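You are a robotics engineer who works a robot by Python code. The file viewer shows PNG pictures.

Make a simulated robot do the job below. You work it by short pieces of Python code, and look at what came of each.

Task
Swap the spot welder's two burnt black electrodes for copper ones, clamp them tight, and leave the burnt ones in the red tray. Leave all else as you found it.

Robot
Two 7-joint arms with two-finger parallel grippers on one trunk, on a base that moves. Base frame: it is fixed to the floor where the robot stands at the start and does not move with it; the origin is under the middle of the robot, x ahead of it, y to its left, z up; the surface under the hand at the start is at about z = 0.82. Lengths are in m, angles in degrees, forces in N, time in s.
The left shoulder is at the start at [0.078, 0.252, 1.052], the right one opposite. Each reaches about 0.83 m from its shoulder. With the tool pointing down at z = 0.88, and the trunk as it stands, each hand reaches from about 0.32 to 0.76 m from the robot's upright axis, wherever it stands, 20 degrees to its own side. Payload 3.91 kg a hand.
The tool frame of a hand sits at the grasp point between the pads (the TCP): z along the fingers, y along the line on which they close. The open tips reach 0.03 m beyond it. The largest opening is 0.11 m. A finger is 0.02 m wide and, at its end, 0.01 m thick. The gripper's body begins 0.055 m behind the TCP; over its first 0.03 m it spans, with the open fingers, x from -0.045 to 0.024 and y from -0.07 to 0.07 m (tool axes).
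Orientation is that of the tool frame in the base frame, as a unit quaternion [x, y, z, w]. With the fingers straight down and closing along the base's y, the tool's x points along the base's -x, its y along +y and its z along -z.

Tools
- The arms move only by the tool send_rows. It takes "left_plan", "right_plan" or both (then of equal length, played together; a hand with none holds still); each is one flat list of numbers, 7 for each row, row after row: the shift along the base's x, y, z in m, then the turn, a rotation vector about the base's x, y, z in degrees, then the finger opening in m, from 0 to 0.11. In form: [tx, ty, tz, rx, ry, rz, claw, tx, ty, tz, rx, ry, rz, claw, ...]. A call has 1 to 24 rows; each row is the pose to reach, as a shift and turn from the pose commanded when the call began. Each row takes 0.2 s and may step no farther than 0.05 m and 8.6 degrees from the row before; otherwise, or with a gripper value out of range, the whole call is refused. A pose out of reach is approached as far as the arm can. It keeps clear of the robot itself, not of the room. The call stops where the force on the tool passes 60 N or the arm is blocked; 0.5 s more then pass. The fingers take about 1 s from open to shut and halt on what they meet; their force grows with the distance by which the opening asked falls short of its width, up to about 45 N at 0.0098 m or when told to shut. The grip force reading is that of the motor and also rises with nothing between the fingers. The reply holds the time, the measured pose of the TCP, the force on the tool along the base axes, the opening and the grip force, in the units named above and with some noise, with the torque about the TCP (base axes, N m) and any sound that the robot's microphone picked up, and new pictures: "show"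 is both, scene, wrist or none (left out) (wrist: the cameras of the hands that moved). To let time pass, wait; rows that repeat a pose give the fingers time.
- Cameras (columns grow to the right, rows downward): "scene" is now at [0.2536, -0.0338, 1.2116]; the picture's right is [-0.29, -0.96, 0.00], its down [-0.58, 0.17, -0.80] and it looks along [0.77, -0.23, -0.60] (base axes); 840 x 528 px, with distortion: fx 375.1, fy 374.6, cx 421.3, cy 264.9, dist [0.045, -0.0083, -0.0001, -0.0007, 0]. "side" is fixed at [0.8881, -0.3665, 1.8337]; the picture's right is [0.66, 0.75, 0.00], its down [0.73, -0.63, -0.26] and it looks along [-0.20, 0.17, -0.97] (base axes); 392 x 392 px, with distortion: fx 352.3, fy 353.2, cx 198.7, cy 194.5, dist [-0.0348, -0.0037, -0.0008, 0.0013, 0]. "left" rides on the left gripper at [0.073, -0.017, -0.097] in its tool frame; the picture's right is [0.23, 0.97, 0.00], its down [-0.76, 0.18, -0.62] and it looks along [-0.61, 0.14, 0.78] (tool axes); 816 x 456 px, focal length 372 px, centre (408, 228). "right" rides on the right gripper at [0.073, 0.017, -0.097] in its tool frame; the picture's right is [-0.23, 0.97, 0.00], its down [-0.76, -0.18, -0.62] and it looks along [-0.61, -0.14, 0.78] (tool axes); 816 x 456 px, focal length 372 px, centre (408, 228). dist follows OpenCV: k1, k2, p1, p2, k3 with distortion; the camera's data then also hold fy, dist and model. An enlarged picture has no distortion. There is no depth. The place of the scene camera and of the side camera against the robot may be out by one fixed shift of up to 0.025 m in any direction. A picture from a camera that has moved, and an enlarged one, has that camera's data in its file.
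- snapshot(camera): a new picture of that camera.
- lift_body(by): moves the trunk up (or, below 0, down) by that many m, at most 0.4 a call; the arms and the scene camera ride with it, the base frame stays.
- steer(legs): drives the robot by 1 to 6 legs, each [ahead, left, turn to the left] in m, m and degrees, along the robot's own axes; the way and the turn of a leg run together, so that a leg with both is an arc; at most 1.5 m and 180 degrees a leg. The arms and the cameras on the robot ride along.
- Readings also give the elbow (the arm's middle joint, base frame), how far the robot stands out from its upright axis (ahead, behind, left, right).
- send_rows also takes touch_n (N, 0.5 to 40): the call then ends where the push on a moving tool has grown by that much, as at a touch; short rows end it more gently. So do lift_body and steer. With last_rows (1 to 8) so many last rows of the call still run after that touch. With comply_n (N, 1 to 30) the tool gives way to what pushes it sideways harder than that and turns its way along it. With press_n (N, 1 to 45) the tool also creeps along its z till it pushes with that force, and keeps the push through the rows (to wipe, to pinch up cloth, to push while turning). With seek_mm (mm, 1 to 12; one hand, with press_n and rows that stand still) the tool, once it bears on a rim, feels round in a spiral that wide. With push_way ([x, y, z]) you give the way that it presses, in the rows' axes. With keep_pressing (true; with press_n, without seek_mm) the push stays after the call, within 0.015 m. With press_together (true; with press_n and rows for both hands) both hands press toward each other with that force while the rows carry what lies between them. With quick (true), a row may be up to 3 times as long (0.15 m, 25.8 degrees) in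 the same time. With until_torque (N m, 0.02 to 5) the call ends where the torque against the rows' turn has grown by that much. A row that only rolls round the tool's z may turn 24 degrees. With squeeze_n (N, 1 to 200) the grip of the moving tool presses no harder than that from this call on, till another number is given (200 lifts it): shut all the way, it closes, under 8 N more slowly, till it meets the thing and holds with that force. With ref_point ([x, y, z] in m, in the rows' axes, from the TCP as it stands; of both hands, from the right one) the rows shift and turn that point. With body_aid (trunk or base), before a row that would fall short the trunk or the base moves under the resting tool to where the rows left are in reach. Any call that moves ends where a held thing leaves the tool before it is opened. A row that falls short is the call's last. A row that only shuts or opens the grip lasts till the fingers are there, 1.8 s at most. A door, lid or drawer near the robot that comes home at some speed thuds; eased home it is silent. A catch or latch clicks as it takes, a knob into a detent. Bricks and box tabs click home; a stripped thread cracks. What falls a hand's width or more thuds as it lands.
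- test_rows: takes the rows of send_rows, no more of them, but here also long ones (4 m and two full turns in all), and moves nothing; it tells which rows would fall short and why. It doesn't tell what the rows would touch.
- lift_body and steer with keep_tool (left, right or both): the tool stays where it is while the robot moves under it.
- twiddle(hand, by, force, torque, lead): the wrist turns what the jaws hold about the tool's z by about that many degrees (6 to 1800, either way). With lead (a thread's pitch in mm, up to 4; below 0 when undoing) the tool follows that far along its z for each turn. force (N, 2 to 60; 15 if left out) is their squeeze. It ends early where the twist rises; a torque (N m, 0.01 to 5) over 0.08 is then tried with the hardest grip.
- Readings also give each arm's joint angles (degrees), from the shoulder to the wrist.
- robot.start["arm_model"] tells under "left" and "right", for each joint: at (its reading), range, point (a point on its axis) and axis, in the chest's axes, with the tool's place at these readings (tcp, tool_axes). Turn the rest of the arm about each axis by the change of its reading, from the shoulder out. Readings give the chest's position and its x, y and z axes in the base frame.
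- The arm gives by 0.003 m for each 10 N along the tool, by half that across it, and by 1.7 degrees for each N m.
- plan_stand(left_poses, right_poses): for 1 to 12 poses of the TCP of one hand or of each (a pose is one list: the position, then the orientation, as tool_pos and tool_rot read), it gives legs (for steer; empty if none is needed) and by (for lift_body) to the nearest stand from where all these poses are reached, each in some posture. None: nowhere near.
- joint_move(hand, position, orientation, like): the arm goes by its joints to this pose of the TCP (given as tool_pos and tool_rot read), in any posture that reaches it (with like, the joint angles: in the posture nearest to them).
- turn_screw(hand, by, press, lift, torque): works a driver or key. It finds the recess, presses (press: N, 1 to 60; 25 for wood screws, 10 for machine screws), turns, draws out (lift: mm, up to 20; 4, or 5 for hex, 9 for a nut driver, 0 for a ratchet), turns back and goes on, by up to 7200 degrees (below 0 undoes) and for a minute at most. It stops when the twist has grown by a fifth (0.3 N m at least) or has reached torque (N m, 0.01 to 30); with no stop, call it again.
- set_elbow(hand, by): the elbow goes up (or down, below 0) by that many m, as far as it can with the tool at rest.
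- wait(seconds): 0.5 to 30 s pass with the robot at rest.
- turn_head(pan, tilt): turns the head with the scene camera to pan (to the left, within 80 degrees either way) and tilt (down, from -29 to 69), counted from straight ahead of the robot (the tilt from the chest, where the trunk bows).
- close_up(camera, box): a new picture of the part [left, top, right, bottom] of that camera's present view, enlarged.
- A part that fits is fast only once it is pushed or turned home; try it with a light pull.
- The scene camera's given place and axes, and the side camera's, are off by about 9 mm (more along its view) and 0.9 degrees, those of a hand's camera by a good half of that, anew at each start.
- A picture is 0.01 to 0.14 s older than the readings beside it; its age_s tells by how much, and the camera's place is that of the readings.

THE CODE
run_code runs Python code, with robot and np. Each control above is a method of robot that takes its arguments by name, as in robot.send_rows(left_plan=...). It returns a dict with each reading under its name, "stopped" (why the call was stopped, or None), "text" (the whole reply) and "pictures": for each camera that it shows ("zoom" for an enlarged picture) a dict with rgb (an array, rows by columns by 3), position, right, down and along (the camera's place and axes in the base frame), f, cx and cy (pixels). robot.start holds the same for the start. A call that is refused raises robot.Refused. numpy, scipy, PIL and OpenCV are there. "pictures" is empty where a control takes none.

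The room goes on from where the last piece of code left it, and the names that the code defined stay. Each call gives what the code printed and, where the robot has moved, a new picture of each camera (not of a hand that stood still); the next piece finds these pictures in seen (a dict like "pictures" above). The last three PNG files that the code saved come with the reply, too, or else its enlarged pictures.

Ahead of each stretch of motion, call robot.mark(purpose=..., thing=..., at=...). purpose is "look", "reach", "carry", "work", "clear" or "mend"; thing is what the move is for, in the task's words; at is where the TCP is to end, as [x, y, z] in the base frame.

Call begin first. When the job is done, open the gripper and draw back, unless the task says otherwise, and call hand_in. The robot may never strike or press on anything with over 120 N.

Request:
begin()

```text
The code runs in /workdir/runs/start0.
clock: 0.0
left_tool_pos: [0.5168, 0.2605, 1.0424]
left_tool_rot: [0.0, 1.0, 0.0, 0.0]
left_contact_force: [0.2, 0.7, 0.3]
left_ft_torque: [0.0, -0.02, 0.02]
left_gripper_width: 0.11
left_grip_force: 0.1
left_joint angles: [130.6, 44.8, -69.4, 95.9, 98.9, -115.2, 54.1]
left_elbow: [0.3291, 0.4646, 1.0978]
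right_tool_pos: [0.3349, -0.1487, 1.0748]
right_tool_rot: [0.0, 1.0, -0.001, -0.001]
right_contact_force: [-0.4, 0.3, -0.3]
right_ft_torque: [-0.02, 0.0, 0.01]
right_gripper_width: 0.1098
right_grip_force: 0.0
right_joint angles: [132.9, 34.5, -56.6, 125.5, -58.1, 115.2, -79.2]
right_elbow: [0.3594, -0.4195, 1.1181]
trunk travel left (down, up): [-0.315, 0.2]
robot x, y, heading: [-0.0003, -0.0008, 0.3]
stands out: [0.569, 0.313, 0.543, 0.496]
chest position: [0.061, -0.0008, 1.0635]
chest axes: [[0.8403, 0.0, -0.5421], [0.0, 1.0, 0.0], [0.5421, 0.0, 0.8403]]
head pan, tilt: [-16.8, 37.0]
at 0 s; pictures: scene, right, left, side
```

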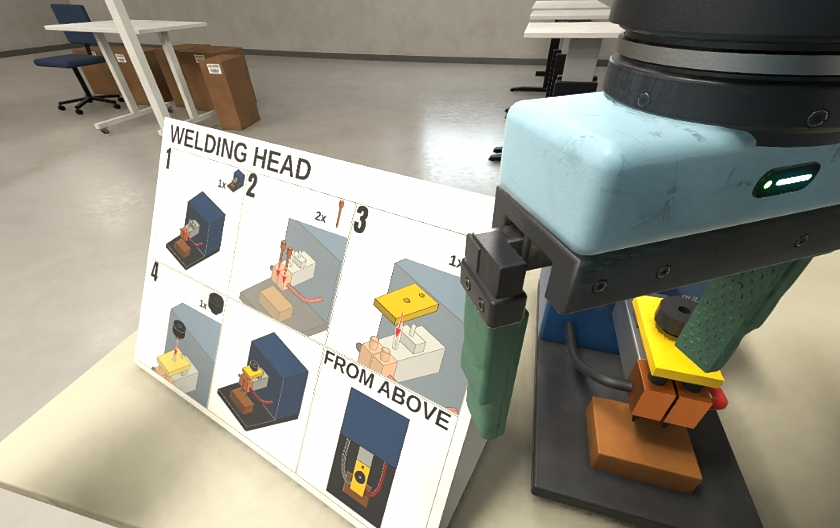

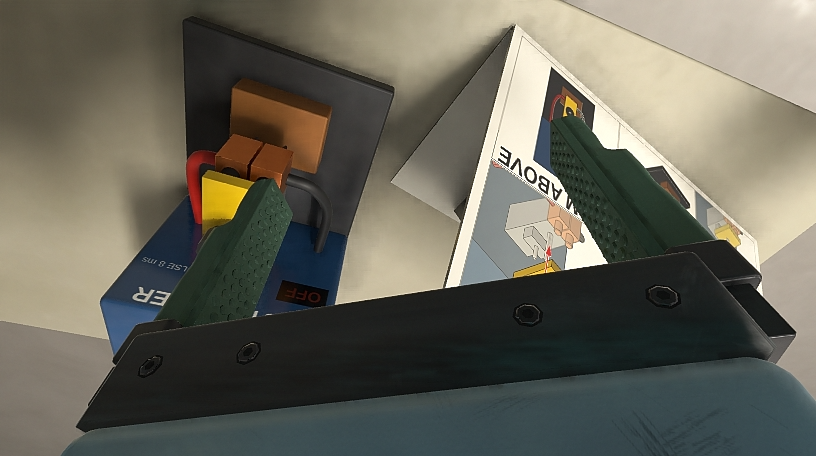

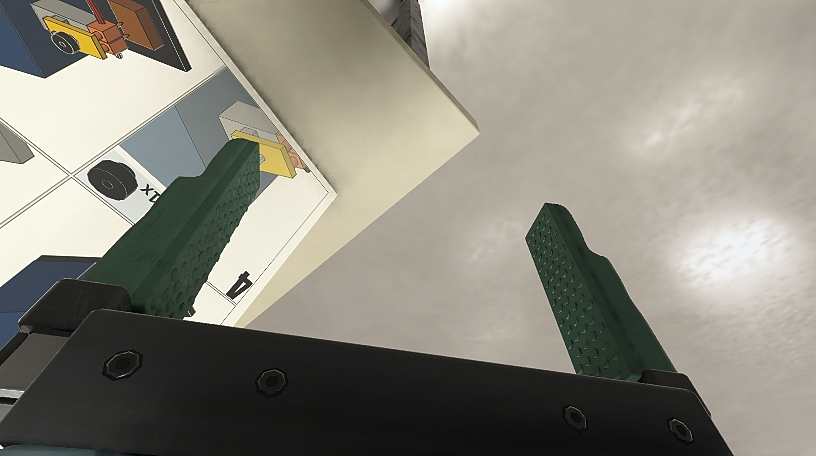

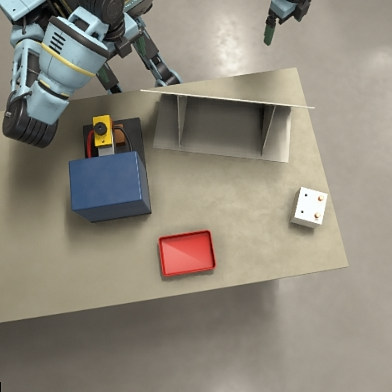

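```python
from PIL import Image
import json
def save(p,name):
    Image.fromarray(np.asarray(p['rgb']).astype(np.uint8)).save(name)
def zoom(cam,box,name):
    r=robot.close_up(camera=cam,box=box)
    p=r['pictures']['zoom']; save(p,name); return p
z1=zoom('scene',[130,110,500,420],'z1.png')
z2=zoom('side',[60,100,170,230],'z2.png')
z3=zoom('side',[275,170,345,240],'z3.png')
print(robot.start.keys())
for k,v in z1.items():
    if k!='rgb': print(k,v)
print(z1['rgb'].shape)
print(robot.start['arm_model'])
print(robot.start['text'])
```

```text
dict_keys(['stopped', 'text', 'clock', 'left_tool_pos', 'left_tool_rot', 'left_contact_force', 'left_ft_torque', 'left_gripper_width', 'left_grip_force', 'left_joint angles', 'left_elbow', 'right_tool_pos', 'right_tool_rot', 'right_contact_force', 'right_ft_torque', 'right_gripper_width', 'right_grip_force', 'right_joint angles', 'right_elbow', 'trunk travel left (down, up)', 'robot x, y, heading', 'stands out', 'chest position', 'chest axes', 'head pan, tilt', 'pictures', 'arm_model'])
position [ 0.2536 -0.0338  1.2116]
right [-0.2889 -0.9574  0.    ]
down [-0.5757  0.1737 -0.799 ]
along [ 0.765  -0.2308 -0.6013]
f 641.0
cx 595.6
cy 262.6
age_s 0.053
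(526, 840, 3)
{'left': {'at': [130.6, 44.78, -69.43, 95.87, 98.94, -115.17, 54.14], 'range': [[-66.0, 170.0], [-23.0, 147.0], [-147.0, 147.0], [2.0, 144.0], [-164.0, 164.0], [-115.0, 115.0], [-172.0, 172.0]], 'point': [[0.02, 0.182, 0.0], [0.02, 0.252, 0.0], [0.0738, 0.3223, 0.0461], [0.2075, 0.4665, 0.1746], [0.2456, 0.4134, 0.2539], [0.2906, 0.2602, 0.3887], [0.3204, 0.2602, 0.3425]], 'axis': [[0.0, -1.0, 0.0], [-0.6508, 0.0, 0.7592], [-0.5389, -0.7044, -0.462], [0.7972, -0.2494, -0.5498], [-0.2155, 0.7331, -0.645], [-0.6809, -0.5863, -0.4389], [-0.5418, 0.0001, 0.8405]], 'slides': [False, False, False, False, False, False, False], 'tcp': [0.3936, 0.2602, 0.229], 'tool_axes': [[-0.8405, -0.0005, -0.5418], [-0.0004, 1.0, -0.0004], [0.5418, -0.0001, -0.8405]]}, 'right': {'at': [132.88, 34.53, -56.65, 125.48, -58.06, 115.16, -79.21], 'range': [[-66.0, 170.0], [-23.0, 147.0], [-147.0, 147.0], [2.0, 144.0], [-164.0, 164.0], [-115.0, 115.0], [-172.0, 172.0]], 'point': [[0.02, -0.182, 0.0], [0.02, -0.252, 0.0], [0.0803, -0.3086, 0.056], [0.2201, -0.42, 0.2083], [0.1978, -0.3344, 0.2607], [0.1199, -0.1487, 0.3161], [0.1498, -0.1487, 0.2699]], 'axis': [[0.0, -1.0, 0.0], [0.6804, 0.0, -0.7328], [0.6037, -0.5668, 0.5606], [-0.7967, -0.453, 0.4], [-0.3725, 0.8894, 0.2651], [-0.8253, -0.1868, -0.5328], [0.5425, -0.0004, -0.8401]], 'slides': [False, False, False, False, False, False, False], 'tcp': [0.223, -0.1487, 0.1565], 'tool_axes': [[-0.8401, 0.0004, -0.5425], [0.0005, 1.0, -0.0002], [0.5425, -0.0004, -0.8401]]}}
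clock: 0.0
left_tool_pos: [0.5168, 0.2605, 1.0424]
left_tool_rot: [0.0, 1.0, 0.0, 0.0]
left_contact_force: [0.2, 0.7, 0.3]
left_ft_torque: [0.0, -0.02, 0.02]
left_gripper_width: 0.11
left_grip_force: 0.1
left_joint angles: [130.6, 44.8, -69.4, 95.9, 98.9, -115.2, 54.1]
left_elbow: [0.3291, 0.4646, 1.0978]
right_tool_pos: [0.3349, -0.1487, 1.0748]
right_tool_rot: [0.0, 1.0, -0.001, -0.001]
right_contact_force: [-0.4, 0.3, -0.3]
right_ft_torque: [-0.02, 0.0, 0.01]
right_gripper_width: 0.1098
right_grip_force: 0.0
right_joint angles: [132.9, 34.5, -56.6, 125.5, -58.1, 115.2, -79.2]
right_elbow: [0.3594, -0.4195, 1.1181]
trunk travel left (down, up): [-0.315, 0.2]
robot x, y, heading: [-0.0003, -0.0008, 0.3]
stands out: [0.569, 0.313, 0.543, 0.496]
chest position: [0.061, -0.0008, 1.0635]
chest axes: [[0.8403, 0.0, -0.5421], [0.0, 1.0, 0.0], [0.5421, 0.0, 0.8403]]
head pan, tilt: [-16.8, 37.0]
at 0 s; pictures: z1.png, z2.png, z3.png
```

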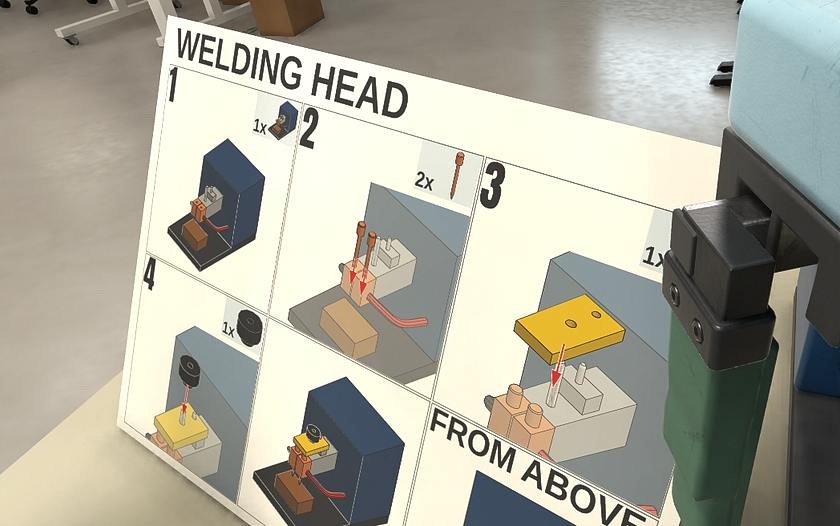

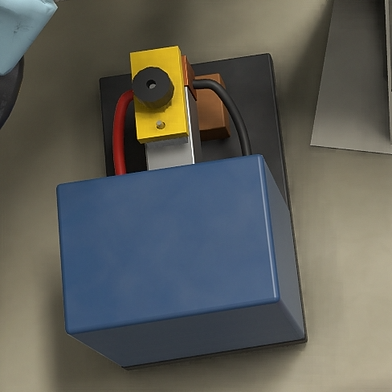

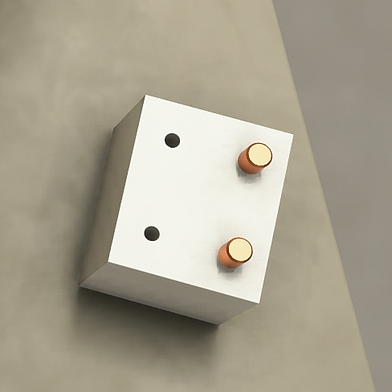

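```python
z1=zoom('scene',[230,175,370,345],'z1.png')
z2=zoom('scene',[330,230,480,400],'z2.png')
z3=zoom('scene',[570,270,770,510],'z3.png')
```

```text
at 0 s; pictures: z1.png, z2.png, z3.png
```

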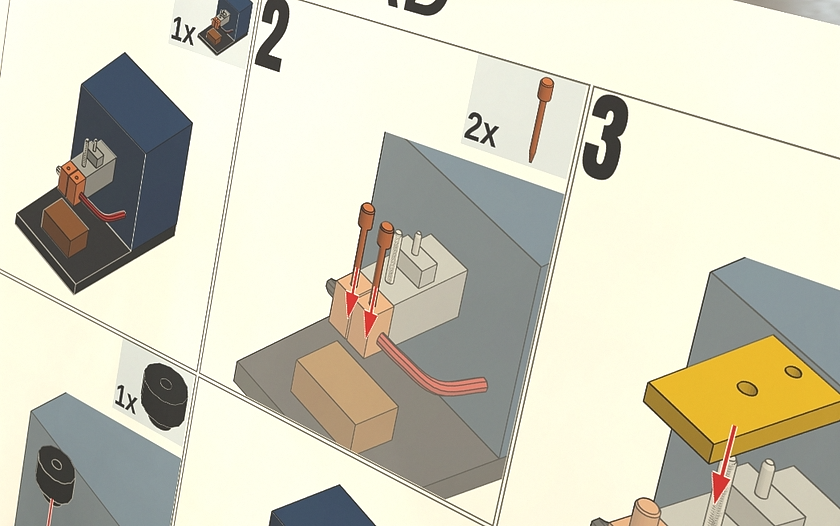

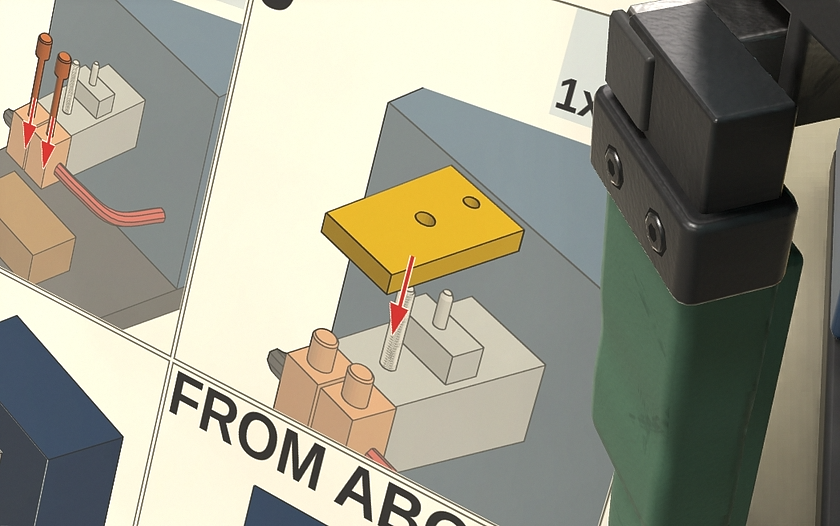

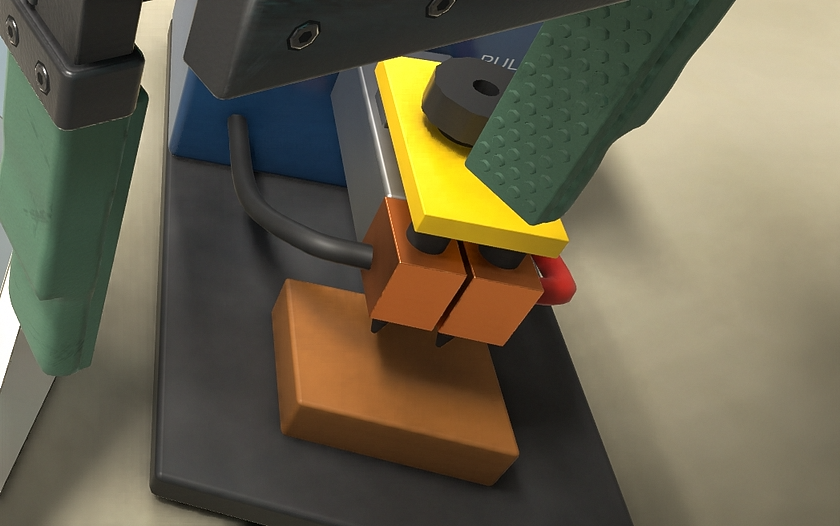

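```python
z4=zoom('scene',[130,260,330,460],'z1.png')
z5=zoom('right',[90,60,390,340],'z2.png')
z6=zoom('side',[75,105,135,165],'z3.png')
```

```text
at 0 s; pictures: z1.png, z2.png, z3.png
```

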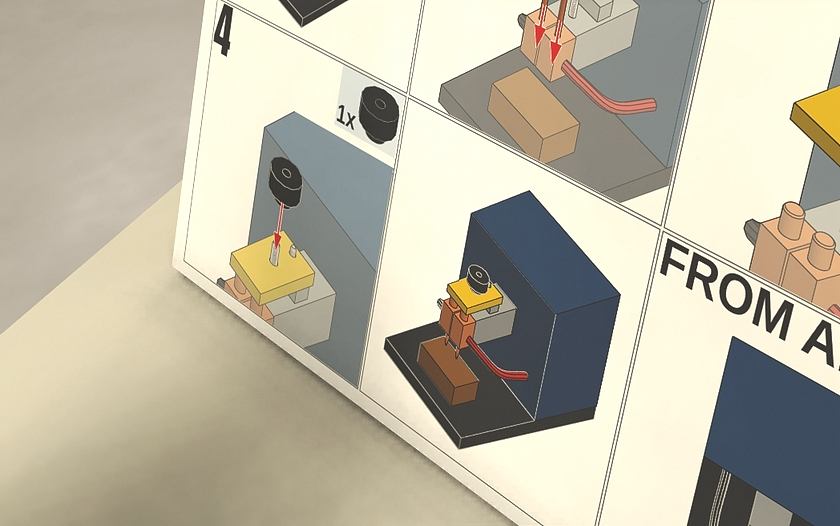

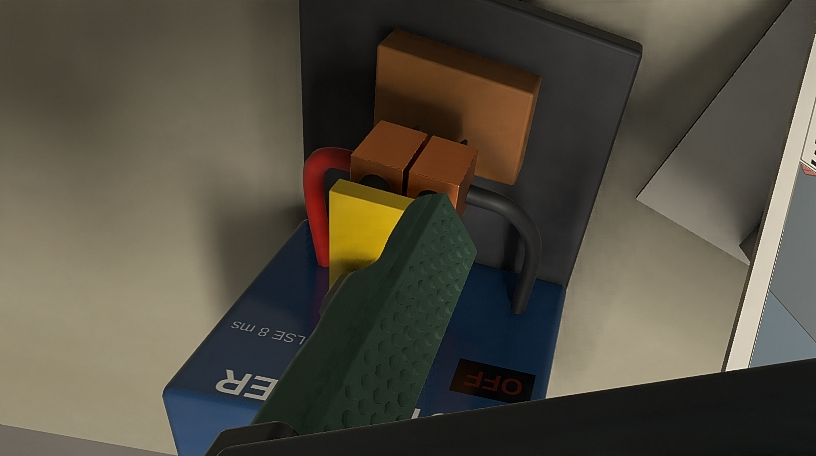

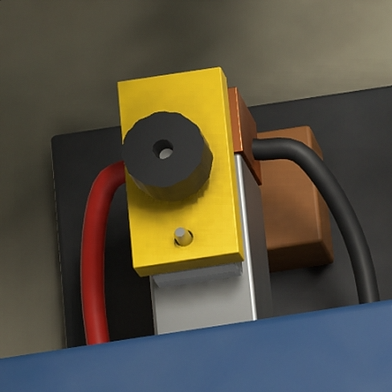

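```python
import cv2
from scipy.spatial.transform import Rotation as Rot
np.set_printoptions(precision=4,suppress=True,linewidth=150)
def ray(p,uv):
    u,v=uv
    f=p['f']; fy=p.get('fy',f)
    if p.get('dist') is not None:
        K=np.array([[f,0,p['cx']],[0,fy,p['cy']],[0,0,1]])
        x,y=cv2.undistortPoints(np.array([[[u,v]]],float),K,np.array(p['dist'],float))[0,0]
    else:
        x=(u-p['cx'])/f; y=(v-p['cy'])/fy
    d=np.array(p['right'])*x+np.array(p['down'])*y+np.array(p['along'])
    return np.array(p['position'],float),d/np.linalg.norm(d)
def tri(*obs):
    A=np.zeros((3,3));b=np.zeros(3);rs=[ray(p,uv) for p,uv in obs]
    for o,d in rs:
        M=np.eye(3)-np.outer(d,d);A+=M;b+=M@o
    X=np.linalg.solve(A,b)
    return X,[round(float(np.linalg.norm(np.cross(X-o,d))),4) for o,d in rs]
def onz(p,uv,z):
    o,d=ray(p,uv); return o+d*(z-o[2])/d[2]
def proj(p,X):
    v=np.array(X)-np.array(p['position']); z=v@np.array(p['along'])
    return np.array([p['cx']+p['f']*(v@np.array(p['right']))/z,p['cy']+p.get('fy',p['f'])*(v@np.array(p['down']))/z])
S0=robot.start['pictures']
sc0,ri0,si0=z3,z5,z6
print('plate FR',tri((z3,(569,240)),(z5,(330,191)),(z6,(118,82))),tri((z3,(569,240)),(z5,(330,191))),tri((z3,(569,240)),(z6,(118,82))),tri((z5,(330,191)),(z6,(118,82))))
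print('plate FL',tri((z3,(424,214)),(z6,(222,67))))
print('plate BL',tri((z3,(384,59)),(z6,(239,253))))
print('nut',tri((z3,(486,88)),(z6,(163,149))))
print('anvil FL',tri((z3,(298,405)),(z5,(541,85)),(z6,(311,126))),tri((z3,(298,405)),(z5,(541,85))))
print('anvil FR',tri((z3,(519,455)),(z5,(378,44))))
print('base FL',tri((z3,(158,478)),(z5,(642,50))))
print('block FR top',tri((z3,(543,291)),(z5,(352,152))))
print('block FL top',tri((z3,(400,261)),(z5,(458,184))))
for n,uv in dict(tray1=(158,237),tray2=(210,230),tray3=(215,267),tray4=(162,277),t1=(297,68),t2=(347,266),t3=(0,321),t4=(110,95),b1=(154,148),b2=(288,162)).items(): print(n,onz(S0['side'],uv,0.82))
print('rack',onz(S0['side'],(319,199),0.87),onz(S0['side'],(316,215),0.87))
print('table corner',tri((S0['side'],(297,68)),(S0['left'],(479,133))))
print('board top left',tri((S0['side'],(315,107)),(S0['scene'],(165,118))))
print('box top',tri((S0['side'],(68,161)),(S0['right'],(100,301))))
```

```text
plate FR (array([ 0.3547, -0.2888,  0.9704]), [0.0084, 0.007, 0.005]) (array([ 0.3346, -0.2516,  1.0134]), [0.0047, 0.0047]) (array([ 0.3586, -0.29  ,  0.976 ]), [0.005, 0.005]) (array([ 0.3529, -0.2872,  0.9618]), [0.002, 0.002])
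plate FL (array([ 0.3815, -0.2532,  0.975 ]), [0.0048, 0.0048])
plate BL (array([ 0.4525, -0.299 ,  0.9737]), [0.0048, 0.0048])
nut (array([ 0.4085, -0.296 ,  0.9979]), [0.0044, 0.0044])
anvil FL (array([ 0.3688, -0.2255,  0.8675]), [0.01, 0.0089, 0.0057]) (array([ 0.3479, -0.203 ,  0.9237]), [0.005, 0.005])
anvil FR (array([ 0.3138, -0.2579,  0.9293]), [0.0031, 0.0031])
base FL (array([ 0.357 , -0.1631,  0.8772]), [0.0039, 0.0039])
block FR top (array([ 0.3314, -0.2503,  0.9943]), [0.0047, 0.0047])
block FL top (array([ 0.3579, -0.2299,  0.9797]), [0.0053, 0.0053])
tray1 [ 0.6991 -0.3578  0.82  ]
tray2 [ 0.7826 -0.231   0.82  ]
tray3 [ 0.8708 -0.2903  0.82  ]
tray4 [ 0.7936 -0.4211  0.82  ]
t1 [0.568  0.3461 0.82  ]
t2 [ 1.1165 -0.0062  0.82  ]
t3 [ 0.5919 -0.838   0.82  ]
t4 [ 0.2398 -0.1834  0.82  ]
b1 [ 0.4776 -0.1922  0.82  ]
b2 [0.783 0.088 0.82 ]
rack [0.925  0.0535 0.87  ] [0.9515 0.0137 0.87  ]
table corner (array([0.5686, 0.3392, 0.8251]), [0.0031, 0.0031])
board top left (array([0.7553, 0.1128, 1.0866]), [0.0017, 0.0017])
box top (array([ 0.4237, -0.4112,  0.9827]), [0.0009, 0.0009])
at 0 s; pictures: none, as the robot has not moved
```

```python
a1=zoom('side',[0,0,200,200],'z1.png')
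a2=zoom('side',[130,50,360,290],'z2.png')
a3=zoom('side',[55,105,175,235],'z3.png')
def Rdown(yaw):  # tool pointing down, yaw about base z from the start orientation
    return Rot.from_euler('z',yaw,degrees=True)*Rot.from_quat([0,1,0,0])
def pose(p,R): return [float(x) for x in list(p)+list(R.as_quat())]
for nm,kw in dict(
  nut=dict(right_poses=[pose((0.405,-0.294,1.01),Rdown(-32))]),
  tray=dict(right_poses=[pose((0.786,-0.325,0.90),Rdown(-32))]),
  both=dict(right_poses=[pose((0.786,-0.325,0.90),Rdown(-32)),pose((0.38,-0.28,0.99),Rdown(-32))]),
  rackR=dict(right_poses=[pose((0.94,0.03,0.92),Rdown(0))]),
  rackL=dict(left_poses=[pose((0.94,0.03,0.92),Rdown(0))]),
  ).items():
    r=robot.plan_stand(**kw); print(nm,r if r is None else r['text'])
```

```text
nut legs: []
by: 0.0
tray legs: [[0.225, 0.075, 0.0]]
by: 0.0
both legs: [[0.075, 0.0, 0.0], [0.0, 0.0, 30.0]]
by: -0.1
rackR legs: [[0.225, 0.225, 0.0], [0.0, 0.0, 30.0]]
by: 0.0
rackL legs: [[0.3, 0.075, 0.0], [0.0, 0.0, -30.0]]
by: 0.0
at 0 s; pictures: scene, side, z1.png, z2.png, z3.png
```

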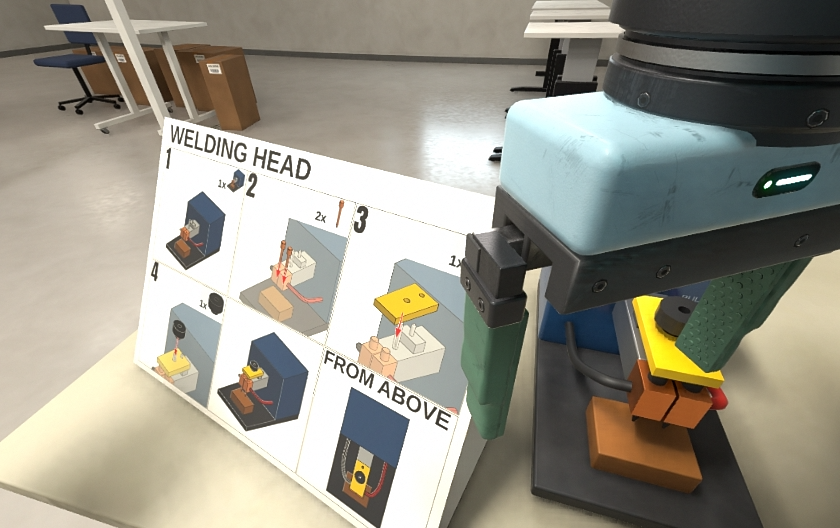

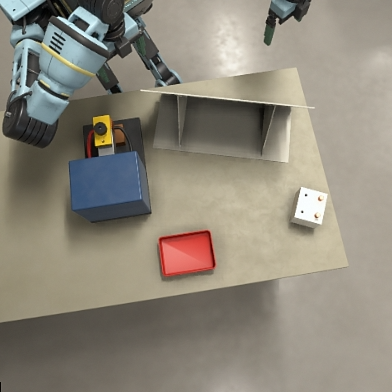

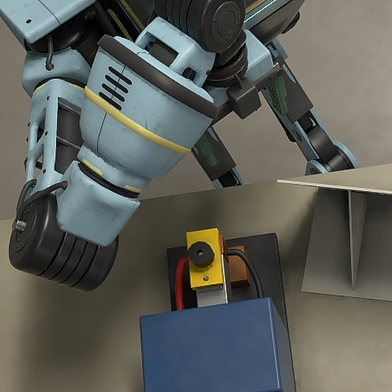

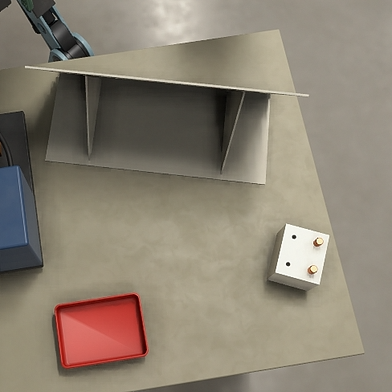

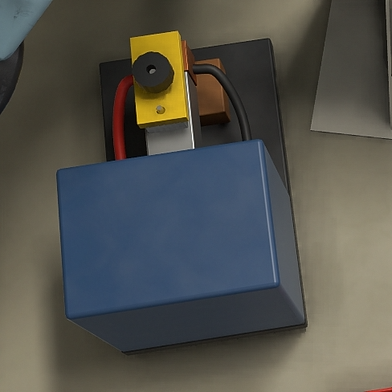

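```python
for uv in [(271,40),(305,323),(99,64),(126,349)]: print('base',onz(a3,uv,0.835))
for z in (1.0,1.02,1.04,1.06):
    print(z,[onz(a3,uv,z)[:2] for uv in [(56,170),(264,140),(280,287),(65,318)]])
print('board top right',onz(a2,(26,67),1.085),onz(a2,(308,95),1.085))
AM=robot.start['arm_model']
def fk(hand,q,chest):
    m=AM[hand]; R=np.eye(3); t=np.zeros(3); pts=[]
    for i in range(7):
        p=np.array(m['point'][i]); a=np.array(m['axis'][i]); a=a/np.linalg.norm(a)
        pts.append(R@p+t)
        Ri=Rot.from_rotvec(a*np.radians(q[i]-m['at'][i])).as_matrix()
        t=R@(p-Ri@p)+t; R=R@Ri
    tcp=R@np.array(m['tcp'])+t; ax=R@np.array(m['tool_axes']).T
    cp,ca=np.array(chest[0]),np.array(chest[1]).T
    return cp+ca@tcp, ca@ax, [cp+ca@p for p in pts]
st=robot.start
ch=(st['chest position'],st['chest axes'])
for h in ('left','right'):
    p,Rm,pts=fk(h,st[h+'_joint angles'],ch); print(p,Rm,np.array(pts),sep='\n')
```

```text
base [ 0.3753 -0.165   0.835 ]
base [ 0.6326 -0.3282  0.835 ]
base [ 0.2797 -0.3162  0.835 ]
base [ 0.5394 -0.4739  0.835 ]
1.0 [array([ 0.4354, -0.4093]), array([ 0.529 , -0.2609]), array([ 0.6381, -0.331 ]), array([ 0.5441, -0.4781])]
1.02 [array([ 0.4462, -0.4083]), array([ 0.5376, -0.2634]), array([ 0.6441, -0.3319]), array([ 0.5524, -0.4754])]
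1.04 [array([ 0.4571, -0.4073]), array([ 0.5462, -0.266 ]), array([ 0.6501, -0.3327]), array([ 0.5606, -0.4727])]
1.06 [array([ 0.468 , -0.4062]), array([ 0.5549, -0.2685]), array([ 0.6561, -0.3336]), array([ 0.5689, -0.4701])]
board top right [ 0.4485 -0.1675  1.085 ] [0.7546 0.1135 1.085 ]
[0.5158 0.2596 1.0427]
[[-1.      0.      0.0003]
 [ 0.0001  1.      0.0005]
 [-0.0003  0.0005 -1.    ]]
[[0.0778 0.1812 1.0527]
 [0.0778 0.2512 1.0527]
 [0.148  0.3215 1.0622]
 [0.3299 0.4658 1.0977]
 [0.4049 0.4127 1.1438]
 [0.5157 0.2595 1.2327]
 [0.5158 0.2595 1.1778]]
[ 0.3332 -0.1495  1.0744]
[[-1.     -0.0001  0.0022]
 [-0.      1.     -0.0005]
 [-0.0022 -0.0005 -1.    ]]
[[ 0.0778 -0.1828  1.0527]
 [ 0.0778 -0.2528  1.0527]
 [ 0.1589 -0.3094  1.0671]
 [ 0.3589 -0.4207  1.1194]
 [ 0.3685 -0.3351  1.1755]
 [ 0.3328 -0.1495  1.2644]
 [ 0.3329 -0.1495  1.2093]]
at 0 s; pictures: none, as the robot has not moved
```

```python
P={}
def Z(key,cam,box,name=None):
    r=robot.close_up(camera=cam,box=[int(round(b)) for b in box]); p=r['pictures']['zoom']; p['cam']=cam; P[key]=p
    if name: save(p,name)
    return p
def SN(key,cam,name=None):
    r=robot.snapshot(camera=cam); p=r['pictures'][cam]; p['cam']=cam; P[key]=p
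    if name: save(p,name)
    return p
for k,p,c in (('s0w',z3,'scene'),('r0w',z5,'right'),('d0w',z6,'side'),('d0box',a3,'side'),('d0all',a2,'side')):
    p['cam']=c; P[k]=p
for c in ('scene','left','right','side'): SN(c+'0',c)
Z('s0b','scene',[130,110,500,420]); Z('r0b','right',[400,10,780,290]); Z('l0b','left',[0,0,400,230]); Z('r0w2','right',[170,70,350,230])
U=np.array([np.cos(np.radians(-32.3)),np.sin(np.radians(-32.3)),0]); V=np.array([-U[1],U[0],0]); W=np.array([0,0,1.])
def uv(p): p=np.array(p); return np.array([p[:2]@U[:2],p[:2]@V[:2]]+list(p[2:]))
def xy(u,v,z): return u*U+v*V+z*W
robot.mark(purpose='reach',thing='clamp nut of the spot welder',at=[0.405,-0.294,1.01])
r=robot.lift_body(by=0.12); print(r['text'])
```

```text
clock: 2.0
left_tool_pos: [0.5159, 0.2606, 1.1617]
left_tool_rot: [0.0, 1.0, 0.0, -0.001]
left_contact_force: [0.1, 0.2, 1.0]
left_ft_torque: [-0.02, 0.0, 0.01]
left_gripper_width: 0.11
left_grip_force: 0.0
left_joint angles: [119.9, 41.9, -69.8, 89.8, 95.9, -115.0, 50.2]
left_elbow: [0.3169, 0.4522, 1.2201]
right_tool_pos: [0.3331, -0.1492, 1.1932]
right_tool_rot: [0.0, 1.0, -0.001, -0.001]
right_contact_force: [-0.2, -0.5, 0.5]
right_ft_torque: [0.0, 0.03, -0.01]
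right_gripper_width: 0.1098
right_grip_force: 0.0
right_joint angles: [122.8, 35.1, -59.7, 121.9, -61.6, 114.9, -84.6]
right_elbow: [0.3311, -0.4262, 1.2408]
trunk travel left (down, up): [-0.435, 0.08]
robot x, y, heading: [-0.0002, -0.0008, 0.3]
stands out: [0.569, 0.28, 0.531, 0.497]
chest position: [0.0355, 0.0005, 1.184]
chest axes: [[0.9224, 0.0, -0.3863], [0.0, 1.0, 0.0], [0.3863, 0.0, 0.9224]]
head pan, tilt: [-16.8, 37.0]
at 2 s; pictures: scene, right, left, side, 025_zoom.png, 026_zoom.png, 027_zoom.png
```

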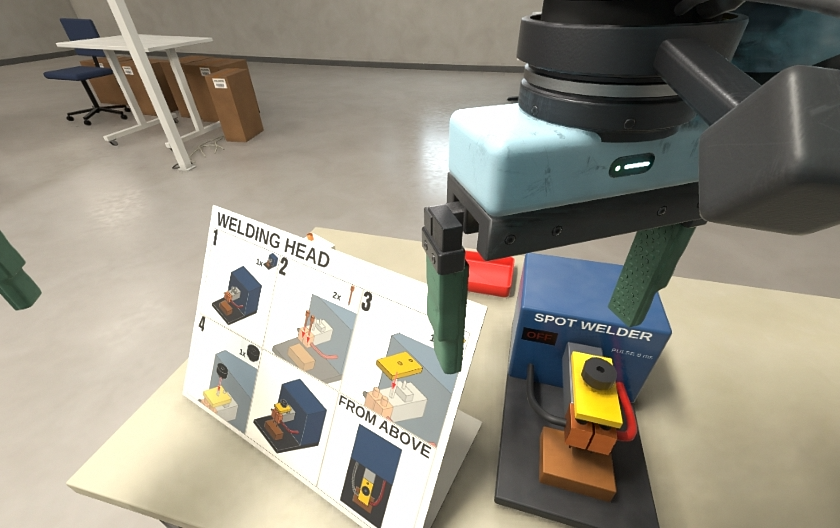

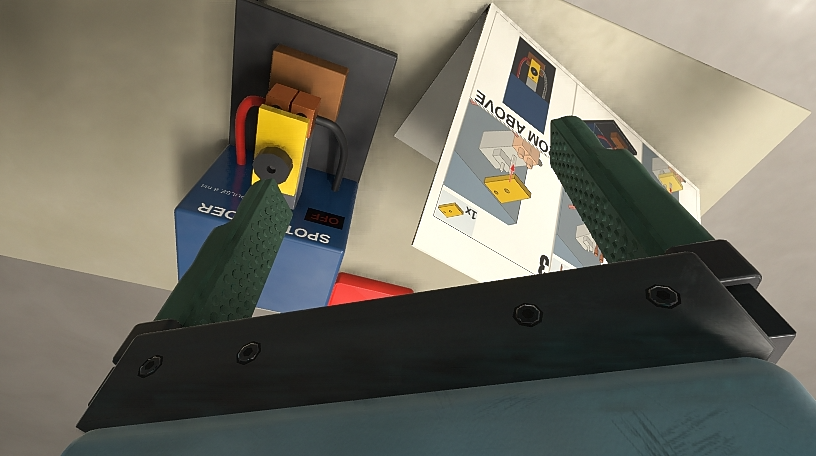

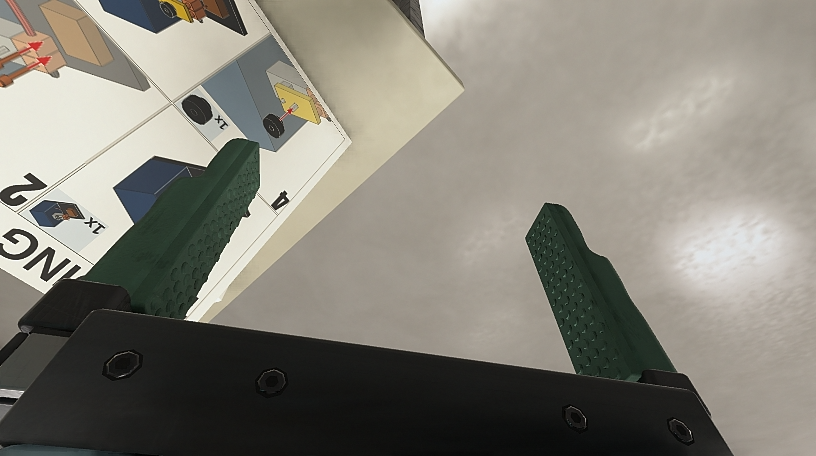

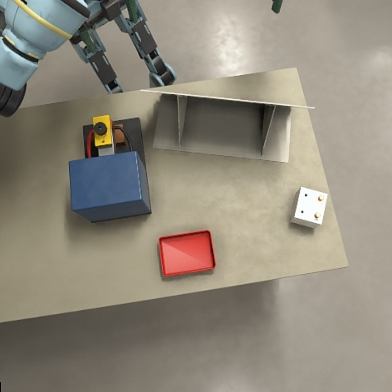

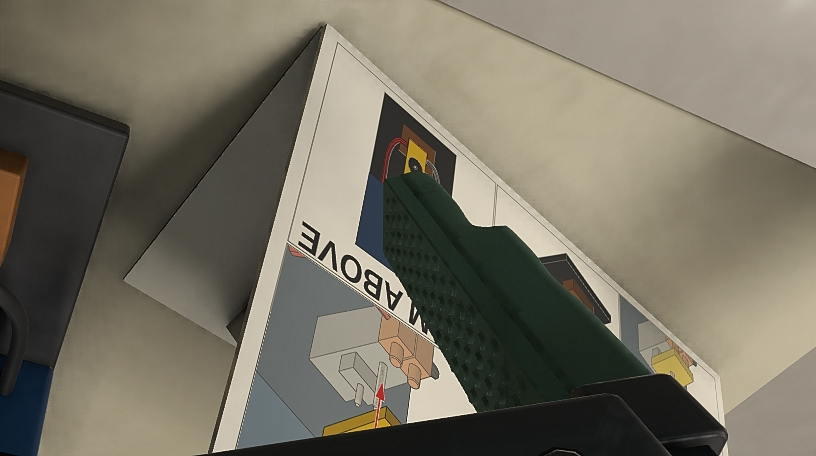

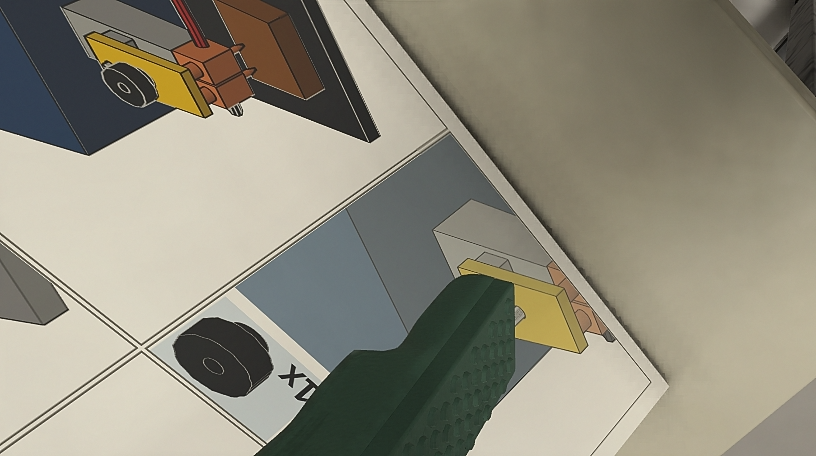

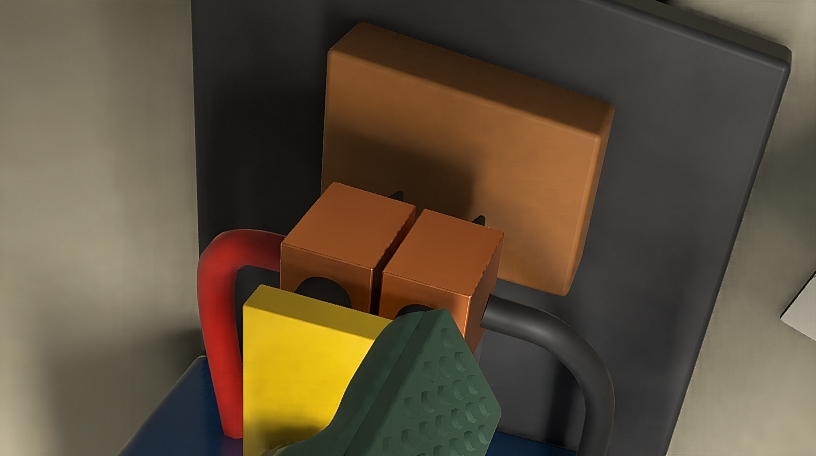

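```python
for c in ('scene','left','right'): SN(c+'1',c)
Z('s1b','scene',[170,200,500,528]); Z('r1b','right',[400,0,780,290]); Z('l1b','left',[0,0,400,230])
Z('s1w','scene',[520,335,660,505],'z1.png'); Z('r1w','right',[200,40,400,205],'z2.png')
Z('d1rack','side',[280,175,340,235],'z3.png')
print({k:v for k,v in P['scene1'].items() if k!='rgb'})
```

```text
{'position': array([ 0.2072, -0.0337,  1.3442]), 'right': array([-0.2889, -0.9574,  0.0001]), 'down': array([-0.5758,  0.1737, -0.7989]), 'along': array([ 0.7648, -0.2308, -0.6015]), 'f': 375.1, 'cx': 421.3, 'cy': 264.9, 'fy': 374.6, 'dist': array([ 0.045 , -0.0083, -0.0001, -0.0007,  0.    ]), 'model': 'radial', 'age_s': 0.047, 'cam': 'scene'}
at 2 s; pictures: z1.png, z2.png, z3.png
```

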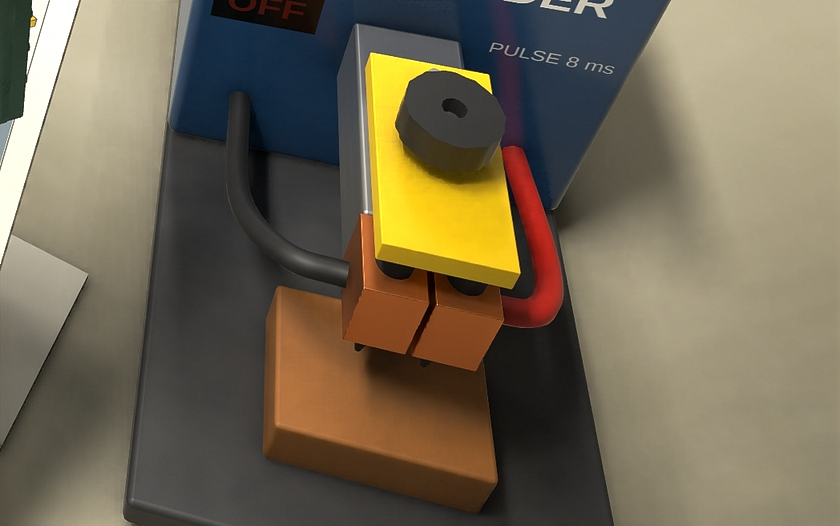

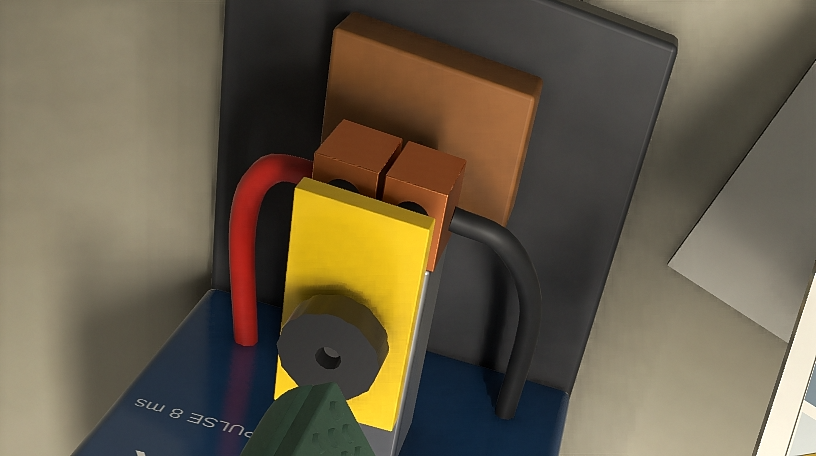

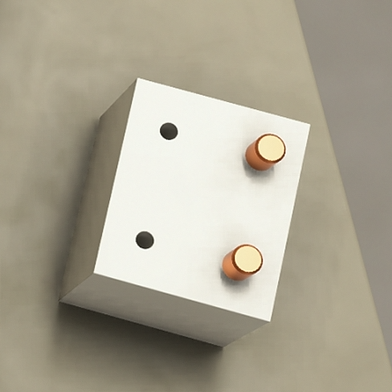

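```python
print('board TR',tri((P['right1'],(412,243)),(P['scene1'],(487,303)),(a2,(26,67))))
print('board TL',tri((P['scene1'],(213,205)),(a2,(308,95))))
robot.mark(purpose='reach',thing='clamp nut of the spot welder',at=[0.405,-0.294,1.01])
r=robot.steer(legs=[[-0.02,0,-32.5]]); print(r['text'])
```

```text
board TR (array([ 0.4456, -0.1704,  1.0849]), [0.0091, 0.009, 0.004])
board TL (array([0.7552, 0.1107, 1.0876]), [0.001, 0.001])
clock: 4.2
left_tool_pos: [0.5575, -0.0571, 1.1605]
left_tool_rot: [0.283, 0.959, 0.0, 0.0]
left_contact_force: [-0.2, 0.0, -0.3]
left_ft_torque: [-0.01, 0.02, -0.01]
left_gripper_width: 0.11
left_grip_force: 0.1
left_joint angles: [120.0, 42.0, -69.8, 89.8, 95.9, -115.0, 50.1]
left_elbow: [0.4931, 0.2152, 1.2212]
right_tool_pos: [0.1807, -0.3012, 1.1941]
right_tool_rot: [0.283, 0.959, -0.001, 0.0]
right_contact_force: [0.1, 0.2, -0.9]
right_ft_torque: [0.0, 0.01, 0.03]
right_gripper_width: 0.1098
right_grip_force: 0.1
right_joint angles: [122.9, 35.2, -59.6, 121.8, -61.6, 115.0, -84.7]
right_elbow: [0.0321, -0.5298, 1.2407]
trunk travel left (down, up): [-0.435, 0.079]
robot x, y, heading: [-0.017, 0.0076, -32.7]
stands out: [0.569, 0.28, 0.531, 0.497]
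chest position: [0.0114, -0.0138, 1.1849]
chest axes: [[0.7739, -0.5015, -0.3866], [0.5437, 0.8393, -0.0002], [0.3246, -0.2101, 0.9222]]
head pan, tilt: [-16.8, 37.0]
at 4 s; pictures: scene, right, left, side
```

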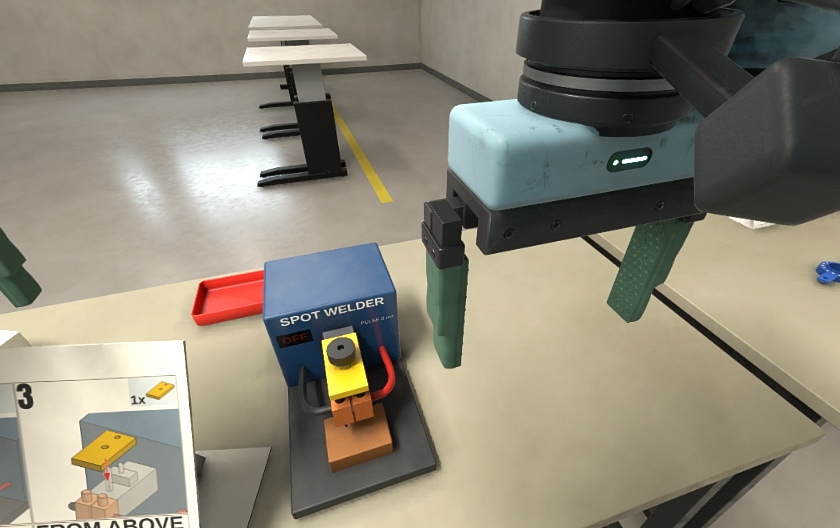

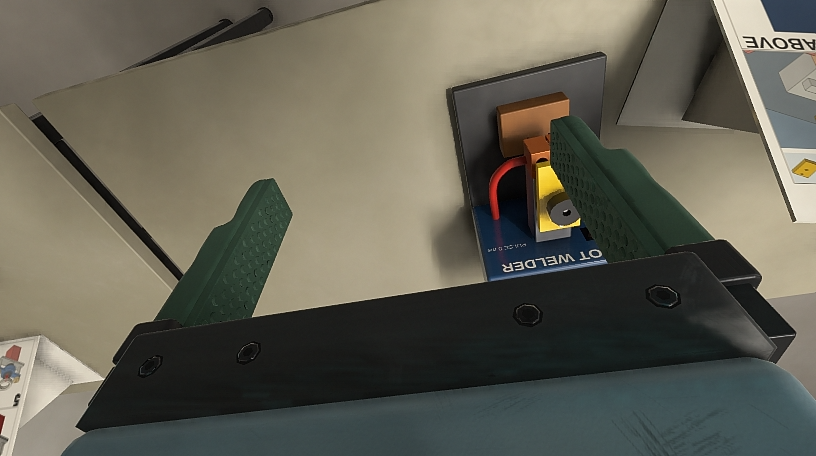

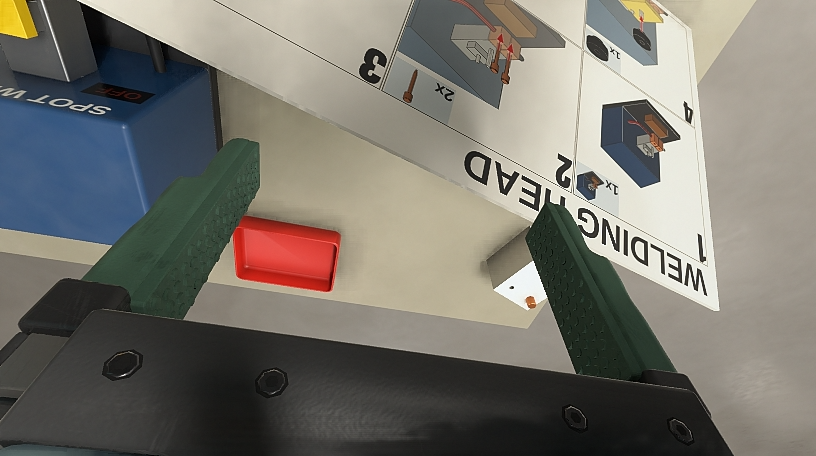

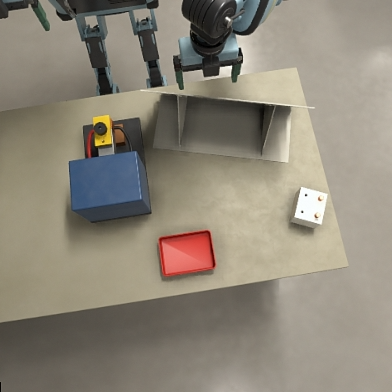

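```python
last=r
for c in ('scene','left','right'): SN(c+'2',c)
Z('l2rack','left',[470,220,570,320]); Z('l2b','left',[300,0,740,320]); Z('s2b','scene',[0,330,300,528])
Z('s2w','scene',[290,325,400,440],'z1.png'); Z('r2w','right',[490,120,620,250],'z2.png'); Z('l2w','left',[0,0,230,130],'z3.png')
```

```text
at 4 s; pictures: z1.png, z2.png, z3.png
```

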